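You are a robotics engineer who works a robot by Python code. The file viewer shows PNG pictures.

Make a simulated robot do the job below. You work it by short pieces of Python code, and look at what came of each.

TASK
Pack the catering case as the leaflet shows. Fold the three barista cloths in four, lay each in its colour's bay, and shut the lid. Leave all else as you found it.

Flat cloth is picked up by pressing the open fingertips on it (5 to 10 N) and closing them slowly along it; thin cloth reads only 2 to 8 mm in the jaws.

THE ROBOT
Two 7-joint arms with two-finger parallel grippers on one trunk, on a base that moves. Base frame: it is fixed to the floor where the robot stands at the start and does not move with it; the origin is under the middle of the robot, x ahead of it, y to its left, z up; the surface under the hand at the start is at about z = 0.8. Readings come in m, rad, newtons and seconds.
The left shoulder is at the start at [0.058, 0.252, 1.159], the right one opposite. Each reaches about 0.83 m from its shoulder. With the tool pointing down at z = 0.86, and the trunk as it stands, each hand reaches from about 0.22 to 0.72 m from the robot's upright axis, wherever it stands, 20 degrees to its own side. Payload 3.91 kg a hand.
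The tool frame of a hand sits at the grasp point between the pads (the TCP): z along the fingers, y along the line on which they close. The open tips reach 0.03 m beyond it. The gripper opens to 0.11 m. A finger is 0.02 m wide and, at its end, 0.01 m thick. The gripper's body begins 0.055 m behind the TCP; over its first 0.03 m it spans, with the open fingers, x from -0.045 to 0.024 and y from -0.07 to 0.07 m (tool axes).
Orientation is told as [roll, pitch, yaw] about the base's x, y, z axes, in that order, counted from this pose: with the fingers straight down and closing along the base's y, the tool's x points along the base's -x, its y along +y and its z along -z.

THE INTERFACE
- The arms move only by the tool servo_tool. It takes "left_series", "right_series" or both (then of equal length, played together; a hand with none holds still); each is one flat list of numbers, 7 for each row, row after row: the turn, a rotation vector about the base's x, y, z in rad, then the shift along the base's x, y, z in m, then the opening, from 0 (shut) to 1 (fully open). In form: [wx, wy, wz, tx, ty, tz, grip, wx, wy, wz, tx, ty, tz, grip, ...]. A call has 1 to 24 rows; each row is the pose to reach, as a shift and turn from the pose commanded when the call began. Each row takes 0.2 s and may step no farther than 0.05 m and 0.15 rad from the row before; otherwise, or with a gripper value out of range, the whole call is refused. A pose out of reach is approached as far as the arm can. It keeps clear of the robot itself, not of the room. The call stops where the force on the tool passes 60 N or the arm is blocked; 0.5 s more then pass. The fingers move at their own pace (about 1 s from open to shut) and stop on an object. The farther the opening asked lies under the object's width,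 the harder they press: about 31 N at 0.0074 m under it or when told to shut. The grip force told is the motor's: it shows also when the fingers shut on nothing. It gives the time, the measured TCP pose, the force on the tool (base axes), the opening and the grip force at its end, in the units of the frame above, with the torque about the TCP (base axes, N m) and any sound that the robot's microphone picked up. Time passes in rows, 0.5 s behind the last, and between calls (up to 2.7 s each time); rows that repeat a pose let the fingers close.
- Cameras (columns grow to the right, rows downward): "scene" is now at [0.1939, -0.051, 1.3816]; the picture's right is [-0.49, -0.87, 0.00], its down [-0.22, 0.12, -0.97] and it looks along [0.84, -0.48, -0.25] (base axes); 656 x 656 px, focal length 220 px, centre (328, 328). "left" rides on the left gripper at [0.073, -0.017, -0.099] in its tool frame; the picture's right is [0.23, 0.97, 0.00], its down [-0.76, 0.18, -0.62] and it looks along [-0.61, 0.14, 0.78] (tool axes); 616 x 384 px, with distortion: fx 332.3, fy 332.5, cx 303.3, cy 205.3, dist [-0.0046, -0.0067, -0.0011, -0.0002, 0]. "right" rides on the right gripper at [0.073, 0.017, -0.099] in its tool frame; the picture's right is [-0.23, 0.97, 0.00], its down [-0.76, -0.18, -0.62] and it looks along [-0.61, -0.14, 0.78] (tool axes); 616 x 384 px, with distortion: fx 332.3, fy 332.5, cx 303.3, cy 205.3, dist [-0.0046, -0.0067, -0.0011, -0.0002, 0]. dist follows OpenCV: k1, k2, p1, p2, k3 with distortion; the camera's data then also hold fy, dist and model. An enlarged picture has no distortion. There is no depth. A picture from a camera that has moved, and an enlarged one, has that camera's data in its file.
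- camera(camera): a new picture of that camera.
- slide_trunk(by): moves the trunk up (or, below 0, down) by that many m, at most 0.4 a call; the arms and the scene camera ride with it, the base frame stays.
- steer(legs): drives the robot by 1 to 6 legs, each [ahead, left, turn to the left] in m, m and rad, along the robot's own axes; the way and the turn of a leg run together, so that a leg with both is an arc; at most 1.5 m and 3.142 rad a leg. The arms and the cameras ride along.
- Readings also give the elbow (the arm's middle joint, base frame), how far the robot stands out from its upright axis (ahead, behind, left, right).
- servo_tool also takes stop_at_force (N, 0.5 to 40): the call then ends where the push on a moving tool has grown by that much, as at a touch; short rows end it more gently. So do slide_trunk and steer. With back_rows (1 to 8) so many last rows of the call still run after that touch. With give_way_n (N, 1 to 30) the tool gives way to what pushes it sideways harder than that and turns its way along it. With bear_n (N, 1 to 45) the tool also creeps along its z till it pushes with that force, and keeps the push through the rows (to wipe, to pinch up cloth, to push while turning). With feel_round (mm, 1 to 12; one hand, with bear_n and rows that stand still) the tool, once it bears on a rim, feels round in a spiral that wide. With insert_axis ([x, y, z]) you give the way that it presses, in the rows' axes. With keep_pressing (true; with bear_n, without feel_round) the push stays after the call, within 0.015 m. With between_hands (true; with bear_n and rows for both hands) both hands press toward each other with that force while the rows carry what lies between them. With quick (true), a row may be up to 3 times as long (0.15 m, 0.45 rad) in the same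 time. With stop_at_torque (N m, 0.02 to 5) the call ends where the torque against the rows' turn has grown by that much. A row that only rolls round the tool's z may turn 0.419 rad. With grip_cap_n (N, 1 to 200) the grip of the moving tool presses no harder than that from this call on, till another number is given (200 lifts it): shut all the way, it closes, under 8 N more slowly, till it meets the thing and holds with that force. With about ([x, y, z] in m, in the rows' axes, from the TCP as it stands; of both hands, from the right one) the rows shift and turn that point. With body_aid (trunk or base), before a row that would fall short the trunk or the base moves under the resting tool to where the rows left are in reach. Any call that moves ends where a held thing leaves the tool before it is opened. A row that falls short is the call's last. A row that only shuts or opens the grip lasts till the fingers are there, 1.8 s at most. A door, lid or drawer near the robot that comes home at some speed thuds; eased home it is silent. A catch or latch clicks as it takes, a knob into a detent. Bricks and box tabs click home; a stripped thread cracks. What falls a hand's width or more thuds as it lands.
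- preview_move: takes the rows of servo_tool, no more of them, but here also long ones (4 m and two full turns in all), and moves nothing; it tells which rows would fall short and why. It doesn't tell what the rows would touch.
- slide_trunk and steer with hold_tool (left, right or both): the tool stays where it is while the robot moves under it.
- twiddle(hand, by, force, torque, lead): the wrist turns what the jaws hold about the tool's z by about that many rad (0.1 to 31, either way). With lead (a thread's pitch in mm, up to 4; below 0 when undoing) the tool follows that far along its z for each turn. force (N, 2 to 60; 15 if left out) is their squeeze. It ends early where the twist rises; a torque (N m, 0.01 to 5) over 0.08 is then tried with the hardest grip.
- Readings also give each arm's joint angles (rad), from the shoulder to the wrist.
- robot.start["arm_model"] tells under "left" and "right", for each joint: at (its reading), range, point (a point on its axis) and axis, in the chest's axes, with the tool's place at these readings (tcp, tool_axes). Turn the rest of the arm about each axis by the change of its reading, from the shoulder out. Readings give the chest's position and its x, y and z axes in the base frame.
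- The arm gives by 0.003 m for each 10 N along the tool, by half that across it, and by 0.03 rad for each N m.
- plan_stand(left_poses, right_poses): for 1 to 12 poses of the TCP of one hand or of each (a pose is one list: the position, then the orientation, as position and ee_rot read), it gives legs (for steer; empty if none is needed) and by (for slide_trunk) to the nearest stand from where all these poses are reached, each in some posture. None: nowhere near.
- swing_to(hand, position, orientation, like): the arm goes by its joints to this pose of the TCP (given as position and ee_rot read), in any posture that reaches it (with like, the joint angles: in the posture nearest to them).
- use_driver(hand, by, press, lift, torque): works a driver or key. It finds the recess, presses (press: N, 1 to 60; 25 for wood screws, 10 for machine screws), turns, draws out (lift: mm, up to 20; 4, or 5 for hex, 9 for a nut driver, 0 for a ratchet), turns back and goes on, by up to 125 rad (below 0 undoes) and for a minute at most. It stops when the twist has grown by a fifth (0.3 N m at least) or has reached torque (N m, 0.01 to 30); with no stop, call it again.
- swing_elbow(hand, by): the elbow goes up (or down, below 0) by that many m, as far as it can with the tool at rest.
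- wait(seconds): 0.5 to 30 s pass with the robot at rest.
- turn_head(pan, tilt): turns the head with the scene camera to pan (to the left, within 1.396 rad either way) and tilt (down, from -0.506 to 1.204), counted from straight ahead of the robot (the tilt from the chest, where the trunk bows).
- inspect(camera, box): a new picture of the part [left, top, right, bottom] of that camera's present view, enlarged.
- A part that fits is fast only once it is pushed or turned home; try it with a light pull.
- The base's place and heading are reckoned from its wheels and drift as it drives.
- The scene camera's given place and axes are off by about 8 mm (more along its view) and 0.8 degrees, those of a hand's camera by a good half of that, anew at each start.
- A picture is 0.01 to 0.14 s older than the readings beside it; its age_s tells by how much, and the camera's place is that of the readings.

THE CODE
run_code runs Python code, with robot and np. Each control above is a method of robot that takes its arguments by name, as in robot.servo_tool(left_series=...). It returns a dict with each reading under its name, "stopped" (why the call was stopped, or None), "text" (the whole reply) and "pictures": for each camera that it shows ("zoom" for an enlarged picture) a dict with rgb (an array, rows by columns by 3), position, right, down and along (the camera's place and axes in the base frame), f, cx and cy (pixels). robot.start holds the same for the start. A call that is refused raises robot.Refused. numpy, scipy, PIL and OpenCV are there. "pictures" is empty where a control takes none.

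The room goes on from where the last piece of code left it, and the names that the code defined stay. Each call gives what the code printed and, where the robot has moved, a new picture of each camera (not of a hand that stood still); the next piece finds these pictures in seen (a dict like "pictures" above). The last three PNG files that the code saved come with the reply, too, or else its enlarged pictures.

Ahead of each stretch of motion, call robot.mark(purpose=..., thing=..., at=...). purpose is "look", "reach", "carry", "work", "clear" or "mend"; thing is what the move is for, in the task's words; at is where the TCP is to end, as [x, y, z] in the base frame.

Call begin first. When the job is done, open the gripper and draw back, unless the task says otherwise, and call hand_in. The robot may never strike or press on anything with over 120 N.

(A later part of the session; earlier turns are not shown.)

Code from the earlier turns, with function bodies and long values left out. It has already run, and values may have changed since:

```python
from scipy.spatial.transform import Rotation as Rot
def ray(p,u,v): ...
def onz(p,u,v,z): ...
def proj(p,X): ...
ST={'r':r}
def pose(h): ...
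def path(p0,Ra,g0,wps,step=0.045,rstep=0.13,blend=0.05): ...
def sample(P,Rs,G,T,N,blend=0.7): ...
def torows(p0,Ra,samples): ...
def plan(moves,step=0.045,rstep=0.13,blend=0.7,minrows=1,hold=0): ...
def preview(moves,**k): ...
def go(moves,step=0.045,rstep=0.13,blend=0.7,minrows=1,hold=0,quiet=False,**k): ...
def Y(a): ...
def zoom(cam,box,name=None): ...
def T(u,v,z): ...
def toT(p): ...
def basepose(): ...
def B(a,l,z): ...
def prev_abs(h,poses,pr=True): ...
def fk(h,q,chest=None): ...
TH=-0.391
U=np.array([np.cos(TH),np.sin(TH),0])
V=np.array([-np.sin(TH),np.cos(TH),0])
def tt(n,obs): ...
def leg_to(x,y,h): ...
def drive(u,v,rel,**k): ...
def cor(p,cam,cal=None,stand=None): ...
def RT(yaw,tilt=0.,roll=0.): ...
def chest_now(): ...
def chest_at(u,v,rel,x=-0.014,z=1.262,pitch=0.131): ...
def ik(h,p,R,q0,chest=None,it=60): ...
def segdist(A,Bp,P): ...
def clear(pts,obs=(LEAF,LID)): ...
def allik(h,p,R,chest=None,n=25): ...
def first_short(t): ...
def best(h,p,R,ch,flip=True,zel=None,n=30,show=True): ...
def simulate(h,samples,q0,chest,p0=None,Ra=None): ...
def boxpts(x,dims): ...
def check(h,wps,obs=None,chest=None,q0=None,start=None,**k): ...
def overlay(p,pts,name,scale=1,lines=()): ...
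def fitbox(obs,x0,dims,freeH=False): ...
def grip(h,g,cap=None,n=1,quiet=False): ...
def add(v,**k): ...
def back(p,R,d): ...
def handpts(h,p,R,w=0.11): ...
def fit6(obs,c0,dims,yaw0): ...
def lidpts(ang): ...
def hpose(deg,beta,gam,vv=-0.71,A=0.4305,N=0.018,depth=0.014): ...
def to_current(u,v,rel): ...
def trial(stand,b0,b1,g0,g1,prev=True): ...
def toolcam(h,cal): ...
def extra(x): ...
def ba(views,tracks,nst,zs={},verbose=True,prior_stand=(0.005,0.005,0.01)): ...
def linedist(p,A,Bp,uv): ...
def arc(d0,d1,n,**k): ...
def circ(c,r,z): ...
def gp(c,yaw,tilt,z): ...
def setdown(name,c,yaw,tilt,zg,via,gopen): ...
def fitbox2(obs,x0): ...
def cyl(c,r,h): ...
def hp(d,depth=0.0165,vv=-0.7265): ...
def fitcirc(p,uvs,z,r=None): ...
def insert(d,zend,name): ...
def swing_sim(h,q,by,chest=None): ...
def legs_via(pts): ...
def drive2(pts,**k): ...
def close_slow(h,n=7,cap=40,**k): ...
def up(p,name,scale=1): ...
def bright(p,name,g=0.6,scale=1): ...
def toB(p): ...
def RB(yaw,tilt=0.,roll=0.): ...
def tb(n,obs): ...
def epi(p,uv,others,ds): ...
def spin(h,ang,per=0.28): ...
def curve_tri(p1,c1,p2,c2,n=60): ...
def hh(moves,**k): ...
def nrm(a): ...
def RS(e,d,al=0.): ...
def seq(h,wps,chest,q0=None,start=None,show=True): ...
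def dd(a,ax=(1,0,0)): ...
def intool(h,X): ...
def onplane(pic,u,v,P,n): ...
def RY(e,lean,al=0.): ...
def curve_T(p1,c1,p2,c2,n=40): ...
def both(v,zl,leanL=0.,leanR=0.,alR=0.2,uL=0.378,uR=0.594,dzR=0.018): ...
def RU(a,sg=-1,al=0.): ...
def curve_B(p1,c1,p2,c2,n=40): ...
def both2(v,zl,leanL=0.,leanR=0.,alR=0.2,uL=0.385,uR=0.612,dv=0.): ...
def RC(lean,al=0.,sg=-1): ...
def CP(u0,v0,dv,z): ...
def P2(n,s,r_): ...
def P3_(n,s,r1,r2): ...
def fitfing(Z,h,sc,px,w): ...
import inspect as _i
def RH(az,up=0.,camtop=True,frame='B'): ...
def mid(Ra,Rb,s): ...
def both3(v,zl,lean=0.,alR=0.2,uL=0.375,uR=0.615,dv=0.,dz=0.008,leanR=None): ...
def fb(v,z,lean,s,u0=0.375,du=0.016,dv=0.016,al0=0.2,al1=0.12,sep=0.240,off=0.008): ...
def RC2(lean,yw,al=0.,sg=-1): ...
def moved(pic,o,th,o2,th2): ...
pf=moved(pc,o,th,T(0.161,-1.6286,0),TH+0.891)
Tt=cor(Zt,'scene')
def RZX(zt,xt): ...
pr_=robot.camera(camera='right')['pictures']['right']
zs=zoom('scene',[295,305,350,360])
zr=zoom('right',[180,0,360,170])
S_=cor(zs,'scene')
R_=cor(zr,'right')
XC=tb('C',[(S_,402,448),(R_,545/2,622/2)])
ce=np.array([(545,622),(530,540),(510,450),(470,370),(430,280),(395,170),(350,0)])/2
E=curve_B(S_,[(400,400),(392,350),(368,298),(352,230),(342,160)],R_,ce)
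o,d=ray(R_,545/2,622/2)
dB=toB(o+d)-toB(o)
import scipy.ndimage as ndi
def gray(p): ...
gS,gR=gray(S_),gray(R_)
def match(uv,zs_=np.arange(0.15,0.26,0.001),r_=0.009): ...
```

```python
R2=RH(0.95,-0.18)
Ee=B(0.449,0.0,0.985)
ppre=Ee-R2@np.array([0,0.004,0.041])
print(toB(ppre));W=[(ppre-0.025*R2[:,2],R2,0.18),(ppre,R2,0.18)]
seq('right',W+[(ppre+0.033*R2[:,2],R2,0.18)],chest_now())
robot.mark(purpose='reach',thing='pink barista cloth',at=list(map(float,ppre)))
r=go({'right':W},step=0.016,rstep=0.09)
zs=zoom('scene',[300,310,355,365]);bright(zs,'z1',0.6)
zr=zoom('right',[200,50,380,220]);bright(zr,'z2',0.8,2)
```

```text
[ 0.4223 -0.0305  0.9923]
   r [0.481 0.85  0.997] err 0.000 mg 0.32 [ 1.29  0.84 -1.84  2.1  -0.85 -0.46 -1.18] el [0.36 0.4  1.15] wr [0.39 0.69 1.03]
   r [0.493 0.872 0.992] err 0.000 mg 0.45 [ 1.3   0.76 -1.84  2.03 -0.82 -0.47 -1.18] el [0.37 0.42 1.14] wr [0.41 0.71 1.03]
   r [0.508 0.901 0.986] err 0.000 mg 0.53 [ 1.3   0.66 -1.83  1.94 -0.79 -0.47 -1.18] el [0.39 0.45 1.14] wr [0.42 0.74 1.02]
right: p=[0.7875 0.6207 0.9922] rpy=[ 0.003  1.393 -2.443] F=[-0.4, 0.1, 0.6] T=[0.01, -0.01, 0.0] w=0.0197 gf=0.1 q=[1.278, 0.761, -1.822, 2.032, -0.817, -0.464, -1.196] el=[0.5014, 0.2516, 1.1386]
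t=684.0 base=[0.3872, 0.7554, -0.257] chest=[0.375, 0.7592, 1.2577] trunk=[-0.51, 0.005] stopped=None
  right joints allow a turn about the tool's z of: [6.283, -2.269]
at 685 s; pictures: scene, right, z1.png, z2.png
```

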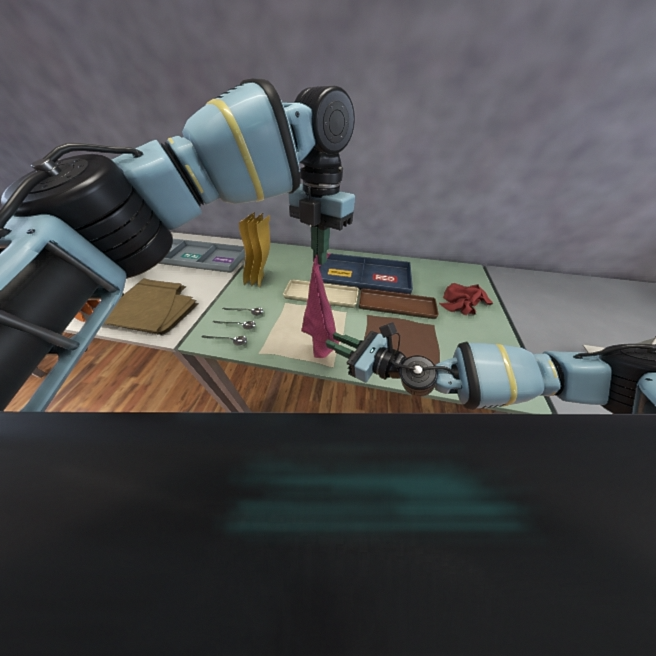

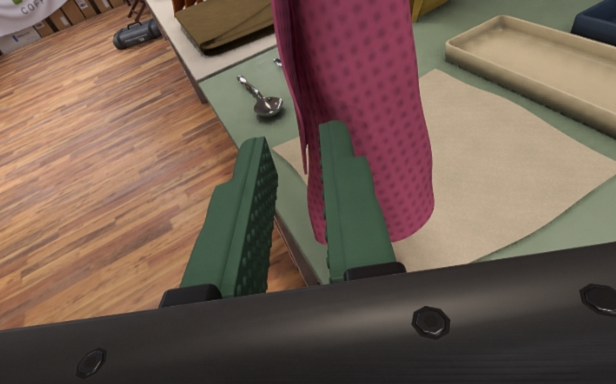

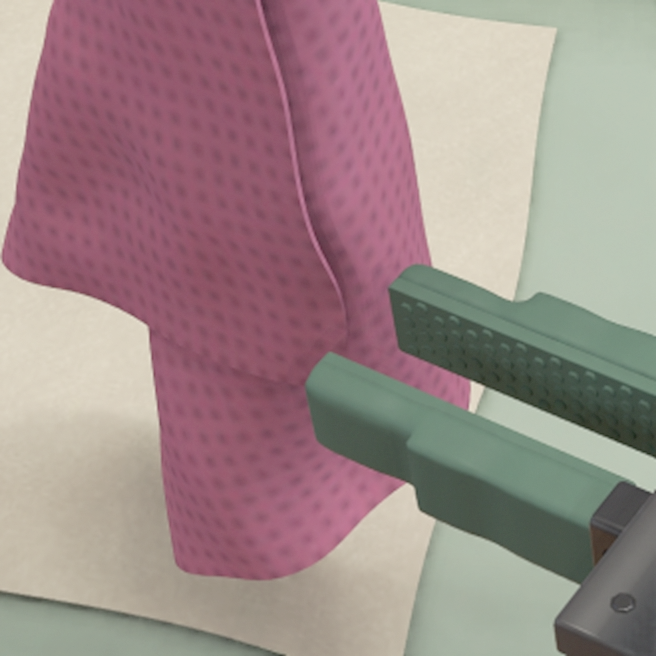

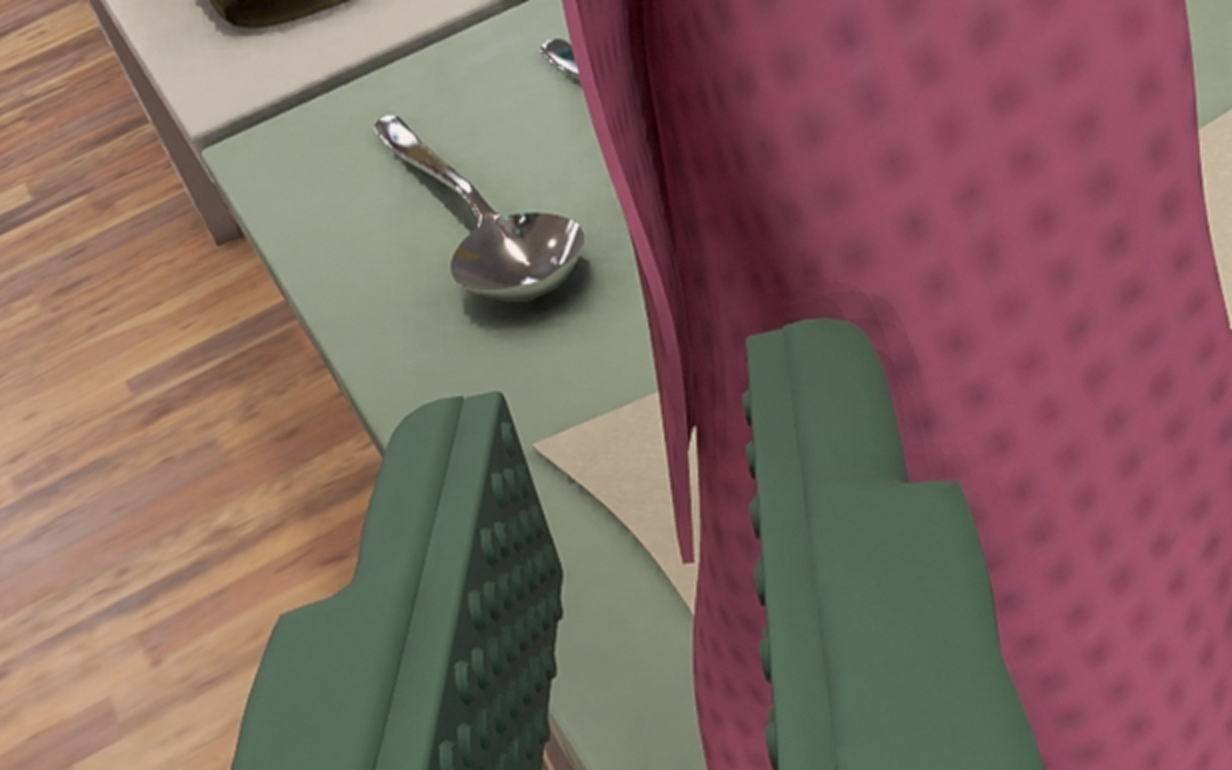

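```python
S2_=cor(zs,'scene');R2_=cor(zr,'right')
X=tb('C',[(R_,545/2,622/2),(R2_,687/2,562/2)]);print(np.round(intool('right',X),4))
E=curve_B(S2_,[(343,340),(338,295),(310,240)],R2_,np.array([(687,562),(680,450),(672,350),(645,260),(610,150),(570,0)])/2)
for X in E: print(np.round(intool('right',X),4))
p,R=pose('right')
p1=p+R@np.array([-0.001,-0.0015,0.016]);p2=p+R@np.array([-0.002,-0.006,0.034])
robot.mark(purpose='reach',thing='pink barista cloth',at=list(map(float,p2)))
r=go({'right':[(p1,R,0.18),(p2,R,0.14)]},step=0.007)
zs=zoom('scene',[300,310,355,365]);bright(zs,'z1',0.6)
zr=zoom('right',[200,50,380,220]);bright(zr,'z2',0.8,2)
```

```text
C [ 0.4393 -0.0087  0.9725] [array([-0.4, -0. ]), array([0.6, 0.1])]
[-0.0147  0.0031  0.0295]
[343 340] [340. 229.] [ 0.4455 -0.0018  0.9786] 0.0
[338 295] [336. 174.] [ 0.4485 -0.0006  0.9903] 0.2
[310 240] [310.  92.] [0.4512 0.0054 1.0052] 0.2
[-0.007   0.0041  0.0376]
[0.005  0.0059 0.0382]
[0.0208 0.0047 0.0419]
right: p=[0.8099 0.6458 0.984 ] rpy=[ 0.004  1.394 -2.443] F=[-0.5, -0.3, 0.7] T=[0.0, -0.02, 0.0] w=0.0153 gf=0.1 q=[1.292, 0.651, -1.838, 1.939, -0.792, -0.487, -1.185] el=[0.5283, 0.2746, 1.1349]
t=686.1 base=[0.3872, 0.7554, -0.257] chest=[0.3746, 0.7593, 1.2581] trunk=[-0.51, 0.005] stopped=None
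  right joints allow a turn about the tool's z of: [6.283, -2.443]
at 687 s; pictures: scene, right, z1.png, z2.png
```

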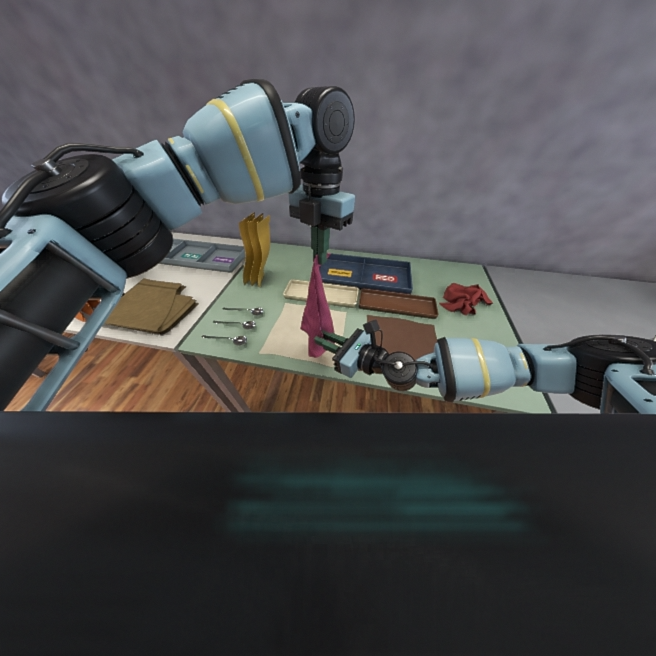

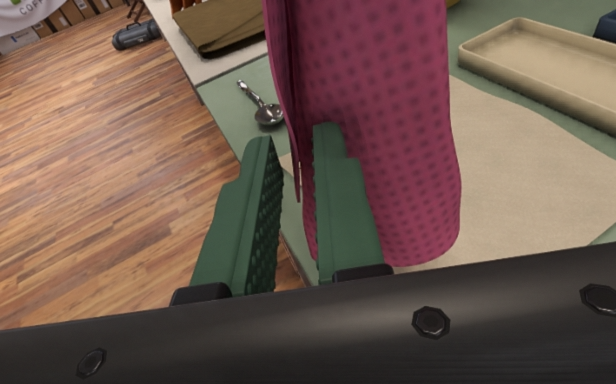

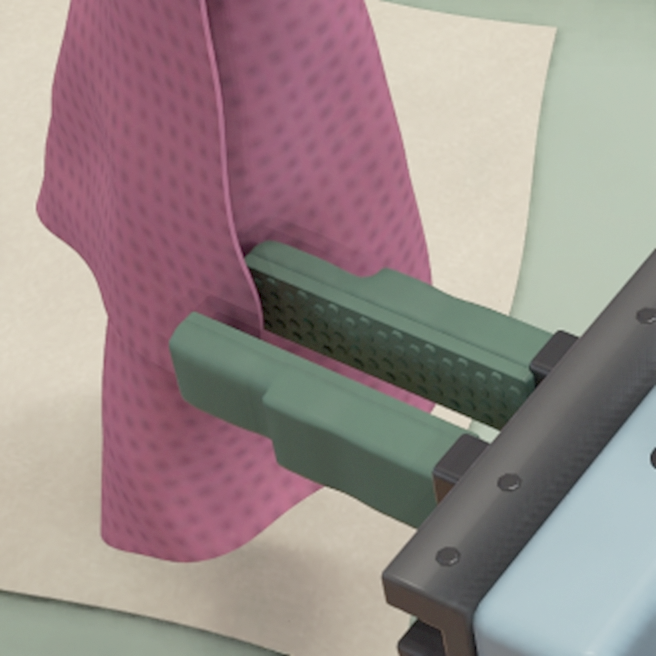

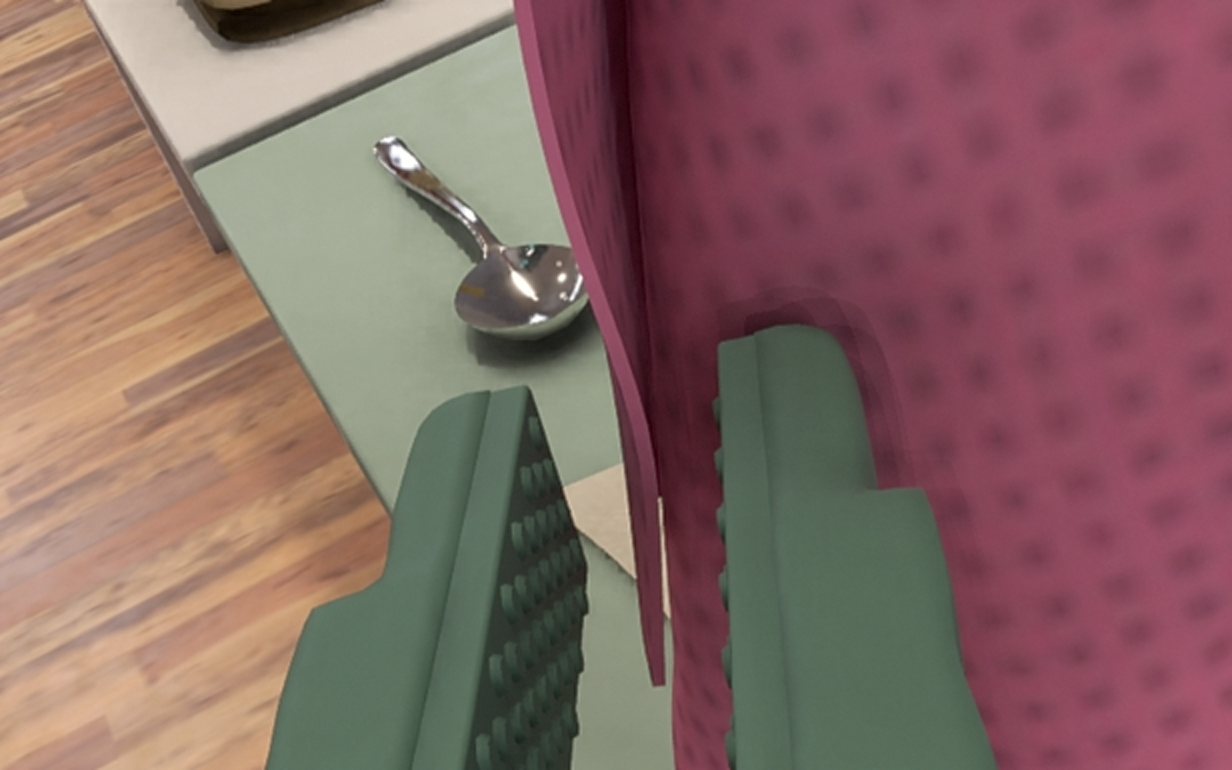

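```python
S3_=cor(zs,'scene');R3_=cor(zr,'right')
E=curve_B(S3_,[(262,335),(259,295),(238,250),(226,190)],R3_,np.array([(659,686),(655,560),(650,460),(620,370),(585,270),(545,130),(522,0)])/2)
for X in E: print(np.round(intool('right',X),4))
p,R=pose('right');w=0.0077
for a in ([0.01,w,0.03],[-0.01,w,0.03],[0.01,-w,0.03],[0.01,w,0.0]):
    X=p+R@np.array(a);print(np.round(a,3),np.round(proj(S3_,X)),np.round(proj(R3_,X)*2))
o,d=ray(R3_,659/2,686/2)
for t in (0.13,0.14,0.15,0.16): print(np.round(intool('right',o+d*t),4))
```

```text
[262 335] [327. 278.] [0.4479 0.016  0.9767] 0.9
[259 295] [323. 225.] [0.4505 0.0166 0.9874] 0.2
[238 250] [298. 151.] [0.4522 0.0209 1.0003] 0.2
[226 190] [269.  47.] [0.4539 0.023  1.0178] 0.6
[-0.004   0.0006  0.0194]
[0.0069 0.0025 0.0194]
[0.0204 0.0014 0.0216]
[0.0381 0.0015 0.0212]
[0.01  0.008 0.03 ] [233. 254.] [694. 354.]
[-0.01   0.008  0.03 ] [248. 318.] [738. 532.]
[ 0.01  -0.008  0.03 ] [190. 298.] [535. 388.]
[0.01  0.008 0.   ] [343. 300.] [699. 525.]
[-0.0068  0.0005  0.0028]
[-0.0128 -0.001   0.0107]
[-0.0187 -0.0025  0.0186]
[-0.0247 -0.004   0.0264]
at 687 s; pictures: none, as the robot has not moved
```

```python
p,R=pose('right')
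p1=p+R@np.array([-0.002,0.0,0.007])
robot.mark(purpose='reach',thing='pink barista cloth',at=list(map(float,p1)))
r=go({'right':[(p1,R,0.14)]},step=0.004,quiet=True)
r=grip('right',0,cap=200)
zs=zoom('scene',[300,310,355,365]);bright(zs,'z1',0.6)
zr=zoom('right',[200,50,380,220]);bright(zr,'z2',0.8,2)
```

```text
right: p=[0.8137 0.6494 0.9819] rpy=[ 0.006  1.394 -2.443] F=[1.0, 0.7, -0.5] T=[0.05, 0.01, 0.01] w=0.0018 gf=31.7 q=[1.286, 0.634, -1.833, 1.916, -0.796, -0.483, -1.18] el=[0.5356, 0.2787, 1.1315]
t=688.9 base=[0.3872, 0.7554, -0.257] chest=[0.3746, 0.7592, 1.2581] trunk=[-0.51, 0.005] stopped=None
  right joints allow a turn about the tool's z of: [6.109, -2.443]
at 689 s; pictures: scene, right, z1.png, z2.png
```

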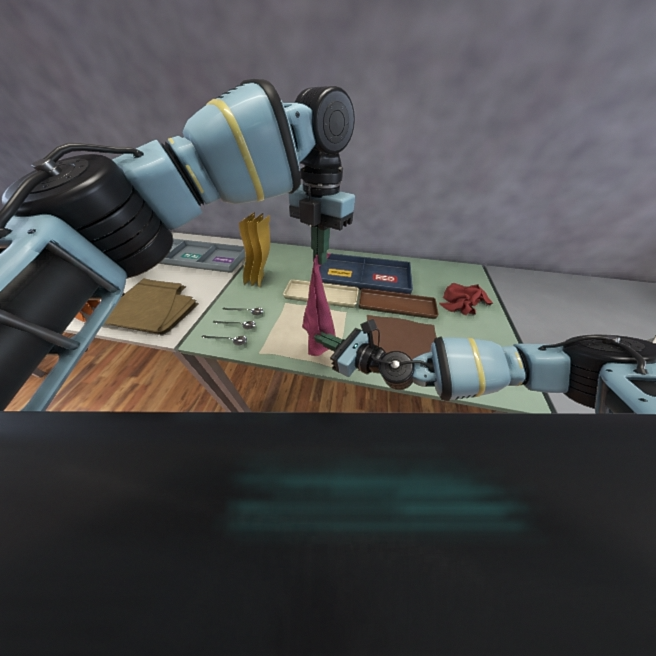

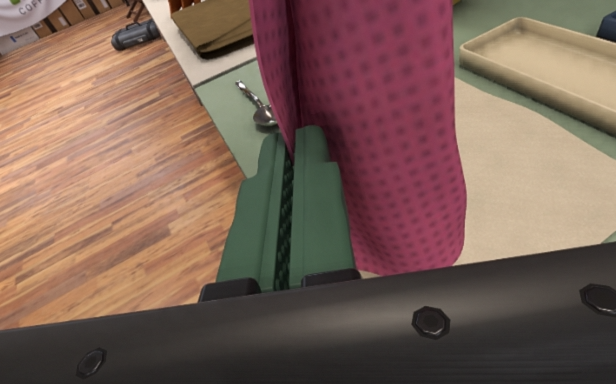

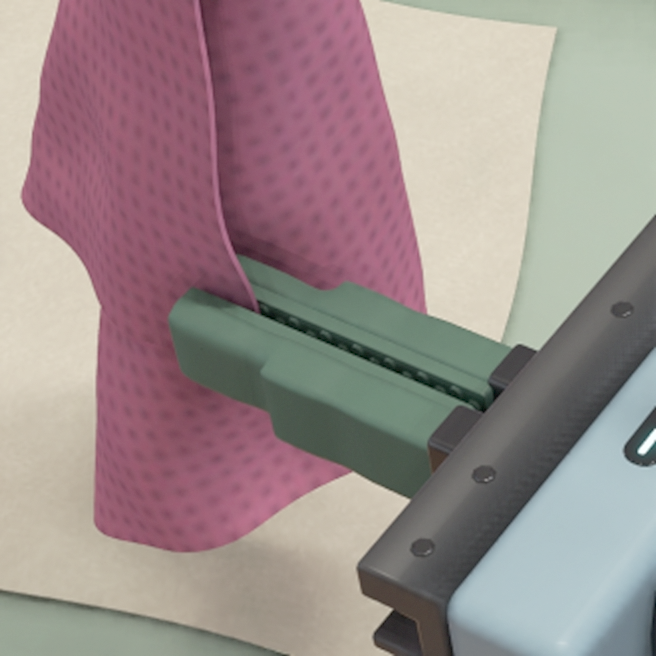

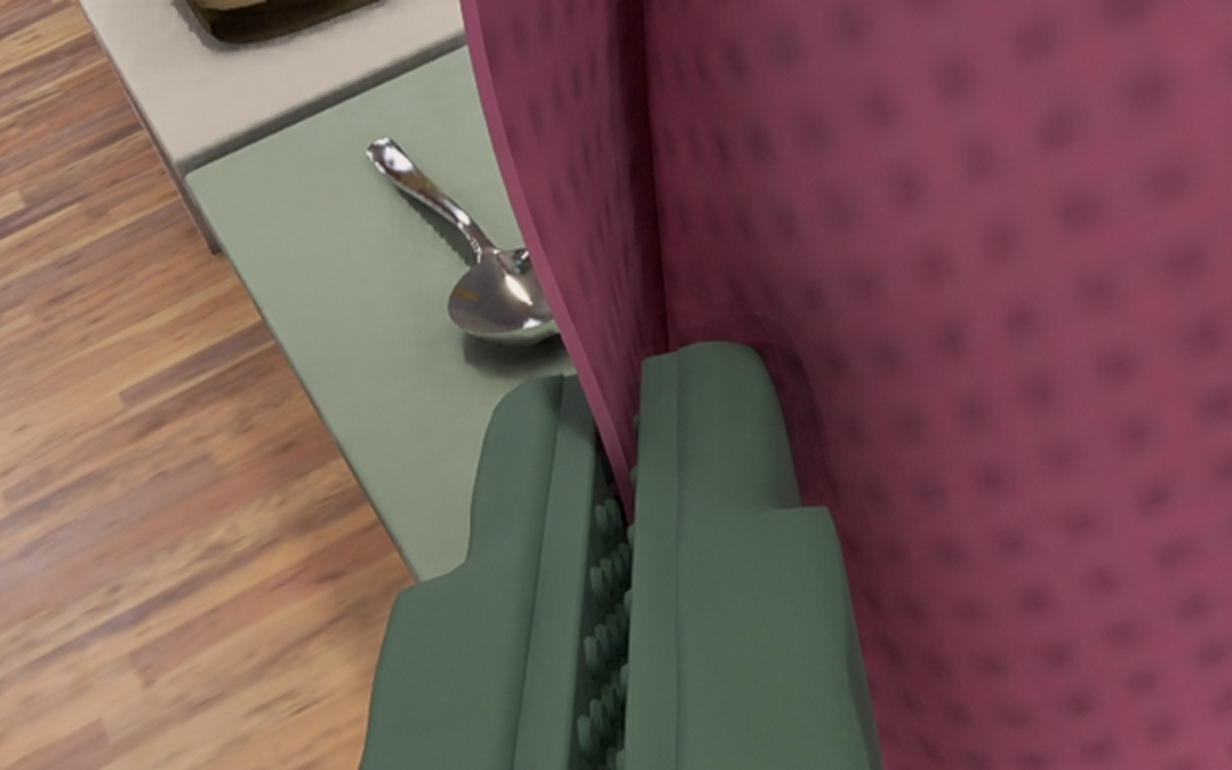

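```python
pl_=robot.camera(camera='left')['pictures']['left'];bright(pl_,'l',0.5,2)
zz=zoom('scene',[160,320,280,420]);bright(zz,'z1',0.6)
print(ST['r']['stands out'],robot.start['stands out'])
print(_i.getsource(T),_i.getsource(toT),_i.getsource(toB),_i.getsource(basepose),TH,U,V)
```

```text
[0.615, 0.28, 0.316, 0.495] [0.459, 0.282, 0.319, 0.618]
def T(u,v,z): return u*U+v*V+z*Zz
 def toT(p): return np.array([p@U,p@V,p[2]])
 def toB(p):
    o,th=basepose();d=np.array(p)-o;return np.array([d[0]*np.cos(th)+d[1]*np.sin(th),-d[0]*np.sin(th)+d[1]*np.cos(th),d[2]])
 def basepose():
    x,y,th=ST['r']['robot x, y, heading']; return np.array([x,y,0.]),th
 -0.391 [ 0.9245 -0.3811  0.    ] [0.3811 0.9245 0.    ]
at 689 s; pictures: l.png, z1.png
```

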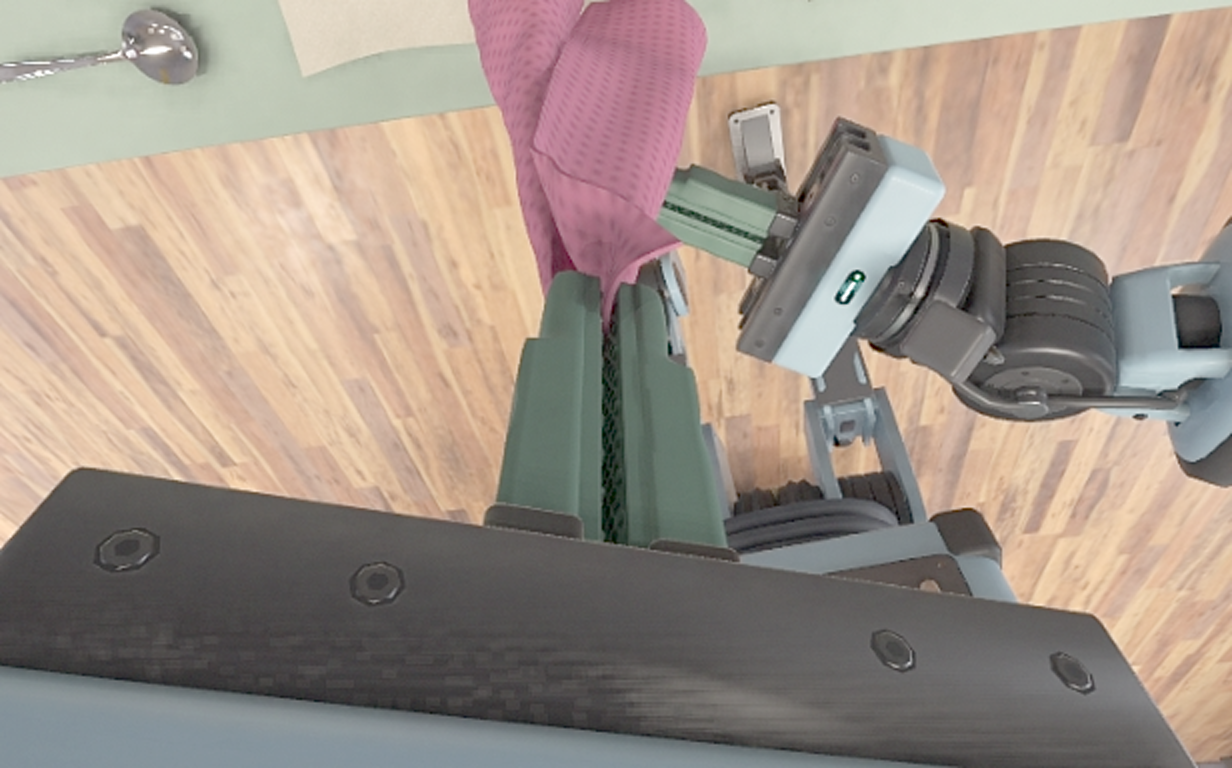

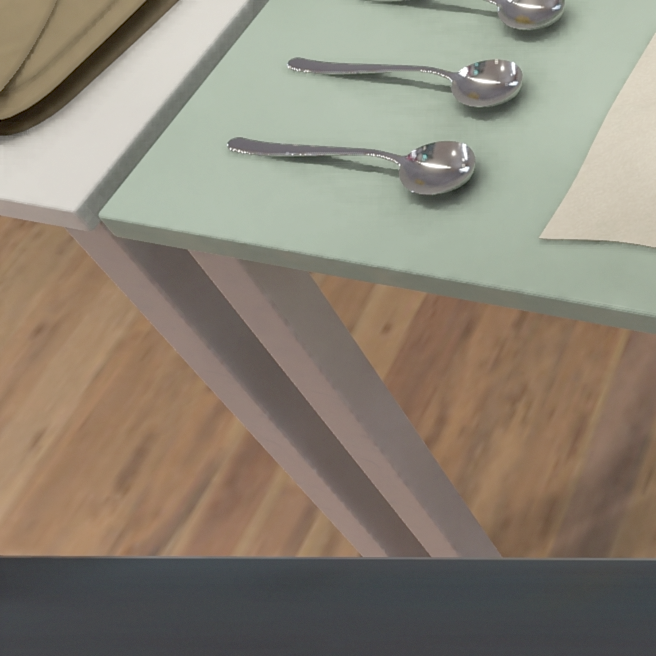

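```python
TH_OLD=-0.391
def setframe(th):
    global TH,U,V
    TH=th;U=np.array([np.cos(th),np.sin(th),0.]);V=np.array([-np.sin(th),np.cos(th),0.])
setframe(TH_OLD-0.058)
for n,uv in [('edge',(30,450)),('edge',(300,497)),('edge',(600,553)),('edge',(880,603)),('tray1',(262,298)),('tray2',(675,351)),('brush',(740,497)),('brush2',(750,440)),('brown nap',(460,493)),('brown nap',(689,536)),('brown far',(485,343)),('yellow base',(190,265)),('yellow base',(148,260))]:
    print(n,toT(onz(Tt,uv[0]/1.5,uv[1]/1.5,0.8)))
Yb=onz(Tt,190/1.5,265/1.5,0.8);print('yellow top',toT(onplane(Tt,218/1.5,68/1.5,Yb,U)),toT(onplane(Tt,185/1.5,88/1.5,Yb,U)))
L_2=cor(pl_,'left')
for uv in [(2,177),(490,105),(705,77),(1228,6)]: print('edge by left cam',toT(onz(L_2,uv[0]/2,uv[1]/2,0.8)))
Z_=cor(zz,'scene');print('leg',toT(onplane(Z_,238,260,T(0.475,0,0),U)),toT(onplane(Z_,460,556,T(0.475,0,0),U)))
print('base',toT(basepose()[0]),basepose()[1]-TH)
DU,VH=0.047,0.735
def MP(p): u,v,z_=toT(p);return T(u+DU,VH-(v+1.32),z_)
def MR(R):
    A=np.array([U,V,[0,0,1.]]);D=np.diag([1.,-1,1]);return A.T@D@A@R@D
def MW(w): return (MP(w[0]),MR(w[1]),w[2])
def M2(lr): return MW(lr[1]),MW(lr[0])    # left<-mirrored right, right<-mirrored left
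```

```text
edge [0.4432 1.373  0.8   ]
edge [0.4453 1.0239 0.8   ]
edge [0.4428 0.6795 0.8   ]
edge [0.4434 0.3942 0.8   ]
tray1 [0.7743 1.1802 0.8   ]
tray2 [0.7827 0.5586 0.8   ]
brush [0.5477 0.5135 0.8   ]
brush2 [0.6374 0.4847 0.8   ]
brown nap [0.4878 0.8393 0.8   ]
brown nap [0.4835 0.5799 0.8   ]
brown far [0.7444 0.8296 0.8   ]
yellow base [0.8292 1.323  0.8   ]
yellow base [0.8278 1.3968 0.8   ]
yellow top [0.8292 1.2083 1.1209] [0.8292 1.2586 1.0925]
edge by left cam [0.4475 1.4496 0.8   ]
edge by left cam [0.4498 1.0602 0.8   ]
edge by left cam [0.449  0.9097 0.8   ]
edge by left cam [0.4513 0.5767 0.8   ]
leg [0.475  1.4189 0.7215] [0.475  1.4199 0.1707]
base [0.0209 0.8486 0.    ] 0.192
at 689 s; pictures: none, as the robot has not moved
```

```python
print('from the far view: base',toT(onz(pf,204,171,0.8)))
Pb=onz(pf,204,171,0.8)
for uv in [(206,138),(194,137)]: print(toT(onplane(pf,*uv,Pb,V)))
zy=zoom('scene',[210,200,300,290]);bright(zy,'z1',0.6)
# lower part seen by the right camera earlier
R0_=cor(pr_,'right')
tt('yellow foot',[(Tt,190/1.5,265/1.5),(R0_,648/2,112/2)])
```

```text
from the far view: base [0.8307 1.347  0.8   ]
[0.9489 1.347  1.0456]
[0.847  1.347  1.0605]
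yellow foot [0.8385 1.3242 0.7999] [array([ 1. , -2.3]), array([-1.7,  2.6])]
at 689 s; pictures: z1.png
```

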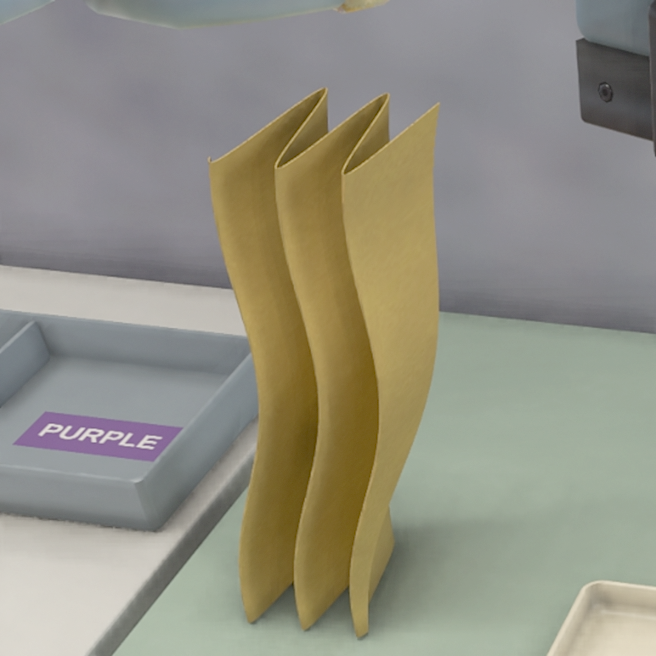

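```python
VH=0.715
FS=(0.159+DU,VH+0.309,-0.895)
def atstand(w,st):
    o,th=basepose();o2=T(st[0],st[1],0);Rz=Rot.from_euler('z',th-(TH+st[2])).as_matrix()
    return (Rz@(w[0]-o2)+o,Rz@w[1],w[2])
def hangP(v,z_,lean=0.,uN=0.375,sep=0.219,dz=-0.005,alF=0.05):
    return M2(((T(uN,v,z_),RY((-1,0,0),lean,-0.05),0),(T(uN+sep,v,z_+dz),RY((-1,0,0),lean,alF),0)))
Lh,Rh=[atstand(w_,FS) for w_ in hangP(-1.32,1.212)]
pl,Rl=pose('left');pr0,Rr=pose('right')
print(toB(pl),toB(pr0),toB(Lh[0]),toB(Rh[0]),np.linalg.norm(pl+0.015*Rl[:,2]-pr0-0.02*Rr[:,2]))
WL=[(B(0.525,0.115,1.21),mid(Rl,Lh[1],0.5),0),Lh]
WR=[(B(0.40,-0.02,1.09),mid(Rr,Rh[1],0.5),0),Rh]
seq('left',WL,chest_now());seq('right',WR,chest_now());hh({'left':WL,'right':WR},step=0.03,rstep=0.11);t=preview({'left':WL,'right':WR},step=0.03,rstep=0.11)
```

```text
[0.5105 0.0187 1.1948] [0.4394 0.0059 0.9819] [0.5132 0.1461 1.207 ] [ 0.3762 -0.0248  1.212 ] 0.20982315056407355
   l [0.514 1.062 1.21 ] err 0.000 mg 0.17 [ 1.92  0.31 -1.47  1.17  1.75 -1.84 -2.08] el [0.28 1.23 1.33] wr [0.53 1.07 1.4 ]
   l [0.497 1.09  1.207] err 0.000 mg 0.17 [ 1.93  0.45 -1.49  1.33  1.77 -1.78 -1.33] el [0.26 1.27 1.33] wr [0.5 1.1 1.4]
   r [0.417 0.905 1.09 ] err 0.000 mg 0.14 [ 2.42  0.31 -2.43  2.2   0.65 -0.34 -1.49] el [0.35 0.57 1.45] wr [0.36 0.79 1.23]
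   r [0.395 0.896 1.212] err 0.000 mg 0.01 [ 2.58  0.2  -2.15  1.78  2.39 -1.13 -2.88] el [0.31 0.61 1.5 ] wr [0.39 0.89 1.4 ]
hand-hand gap, pinch distance [(0.125, 0.202), (0.124, 0.196), (0.125, 0.193), (0.122, 0.193), (0.116, 0.196), (0.114, 0.201), (0.111, 0.206), (0.102, 0.205), (0.093, 0.203), (0.079, 0.203), (0.065, 0.204), (0.052, 0.207), (0.042, 0.211), (0.034, 0.218)]
14 rows: every row is in reach
at 689 s; pictures: scene
```

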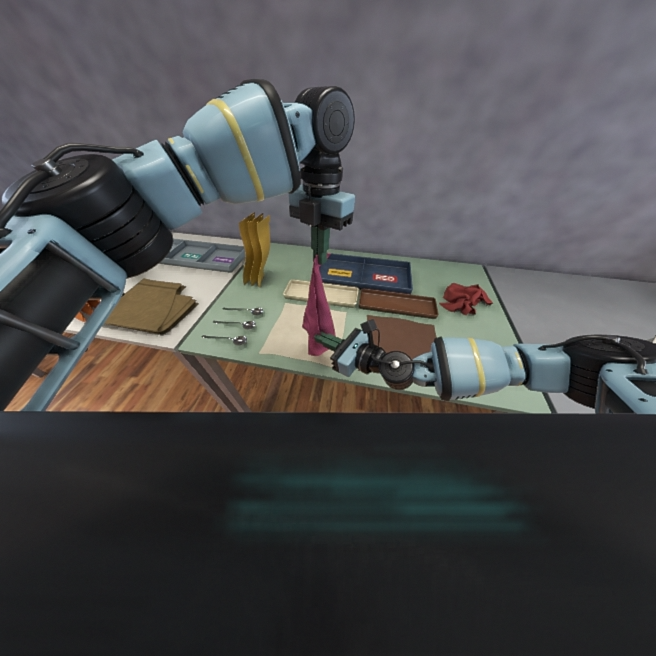

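```python
Lh,Rh=[atstand(w_,FS) for w_ in hangP(-1.32,1.208,sep=0.219,alF=0.12)]
WL=[(B(0.525,0.115,1.21),mid(Rl,Lh[1],0.5),0),Lh]
WR=[(B(0.40,-0.03,1.08),mid(Rr,Rh[1],0.5),0),Rh]
robot.mark(purpose='work',thing='pink barista cloth',at=list(map(float,Rh[0])))
r=go({'left':WL,'right':WR},step=0.03,rstep=0.11)
zs=zoom('scene',[200,200,400,400]);bright(zs,'z1',0.7)
```

```text
left: p=[0.9203 0.767  1.202 ] rpy=[ 0.    -0.12  -2.512] F=[0.2, 1.2, -0.3] T=[0.0, 0.0, -0.02] w=0.0021 gf=9.8 q=[1.955, 0.461, -1.548, 1.311, 1.864, -1.728, -1.368] el=[0.7828, 1.038, 1.3304]
right: p=[0.7461 0.6348 1.2081] rpy=[ 0.003  0.045 -2.497] F=[0.5, 0.8, -1.0] T=[0.01, 0.01, 0.01] w=0.0018 gf=31.4 q=[2.428, 0.269, -1.974, 1.782, 2.206, -1.26, -2.759] el=[0.5619, 0.3886, 1.4636]
t=693.4 base=[0.3872, 0.7554, -0.257] chest=[0.3748, 0.7591, 1.258] trunk=[-0.51, 0.005] stopped=None
  left joints allow a turn about the tool's z of: [1.571, -4.712]
  right joints allow a turn about the tool's z of: [2.443, -0.349]
at 694 s; pictures: scene, right, left, z1.png
```

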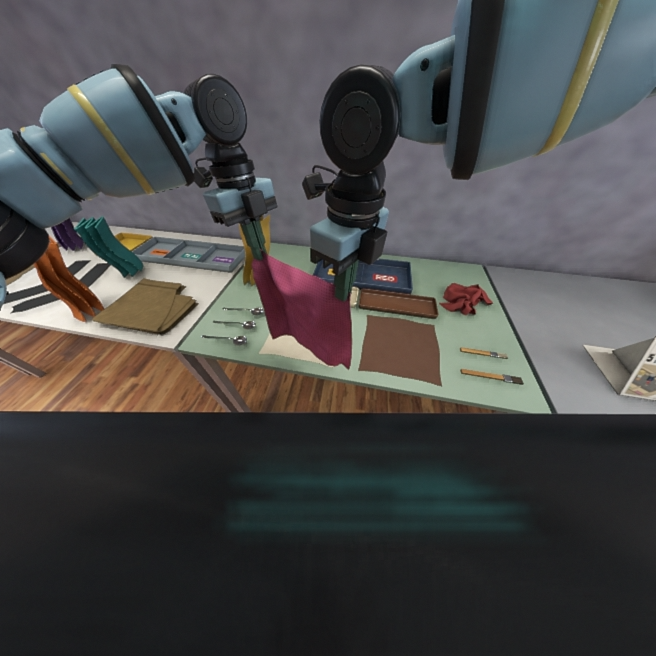

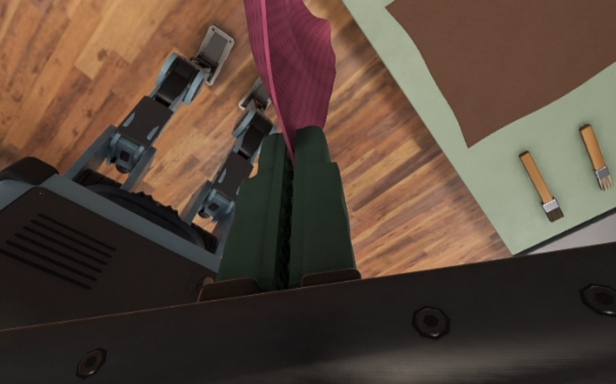

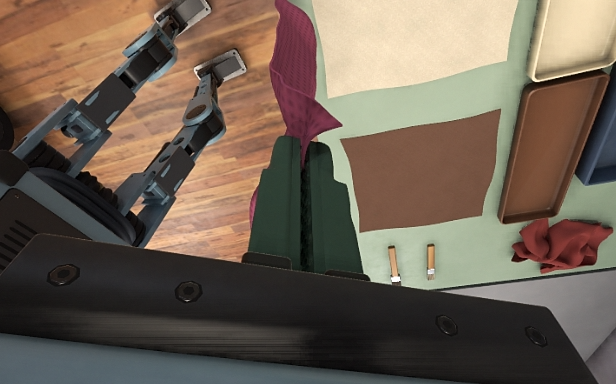

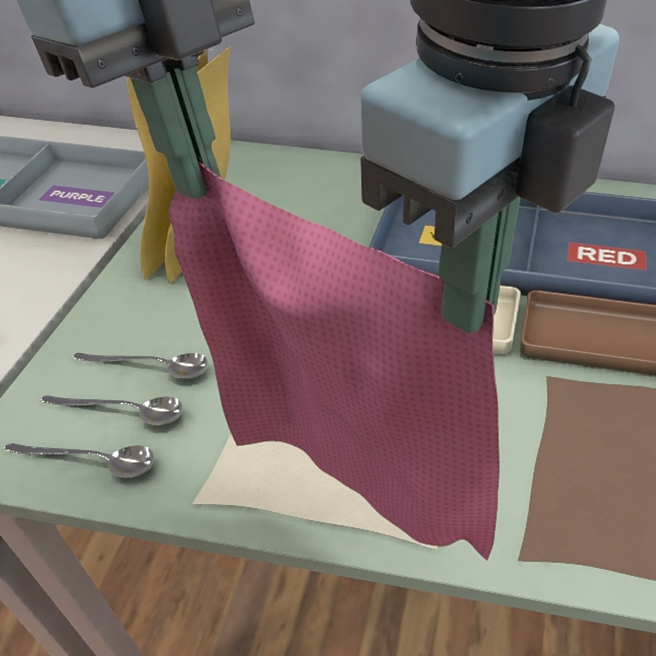

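```python
robot.mark(purpose='carry',thing='pink barista cloth',at=list(map(float,T(0.375+DU,VH,1.208))))
r=drive(*FS)
print(toT(pose('left')[0]),toT(pose('right')[0]))
```

```text
left: p=[0.8906 0.372  1.2028] rpy=[ 0.    -0.12   2.686] F=[-0.1, -0.2, 0.7] T=[0.03, 0.01, 0.04] w=0.0021 gf=9.9 q=[1.955, 0.463, -1.546, 1.311, 1.866, -1.728, -1.367] el=[1.0672, 0.6199, 1.3306]
right: p=[0.6927 0.4638 1.2085] rpy=[0.001 0.047 2.694] F=[0.4, 0.1, 0.5] T=[0.0, 0.0, 0.09] w=0.0018 gf=31.3 q=[2.424, 0.269, -1.972, 1.778, 2.21, -1.262, -2.758] el=[0.3876, 0.509, 1.4615]
t=697.7 base=[0.6338, 0.8368, -1.347] chest=[0.6302, 0.8507, 1.2582] trunk=[-0.509, 0.005] stopped=None
leg [ 0.119  0.24  -1.087] dt 4.300000000000068 base uv [0.2078 1.029  0.    ] rel -0.8979999999999999
[0.6409 0.7217 1.2028] [0.4227 0.7185 1.2085]
at 698 s; pictures: scene, right, left
```

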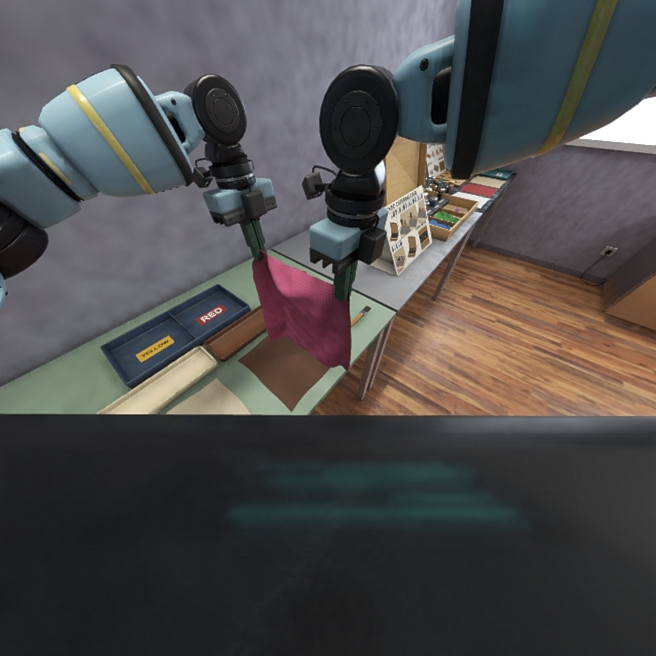

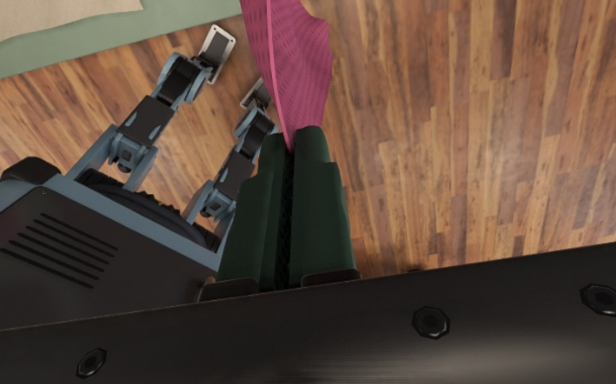

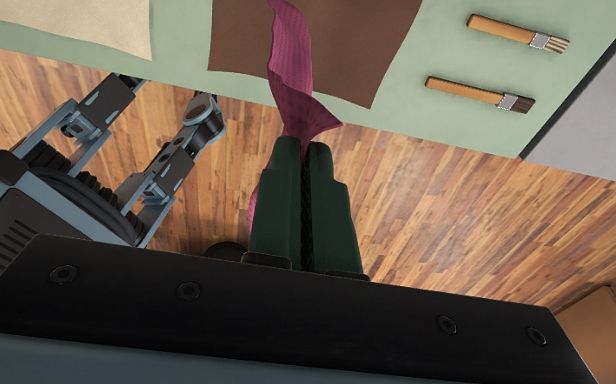

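```python
zs=zoom('scene',[220,220,420,420]);bright(zs,'z1',0.7,1.5)
pl_=robot.camera(camera='left')['pictures']['left'];bright(pl_,'l',0.7,2)
pr_=robot.camera(camera='right')['pictures']['right'];bright(pr_,'r',0.7,2)
```

```text
at 700 s; pictures: z1.png, l.png, r.png
```

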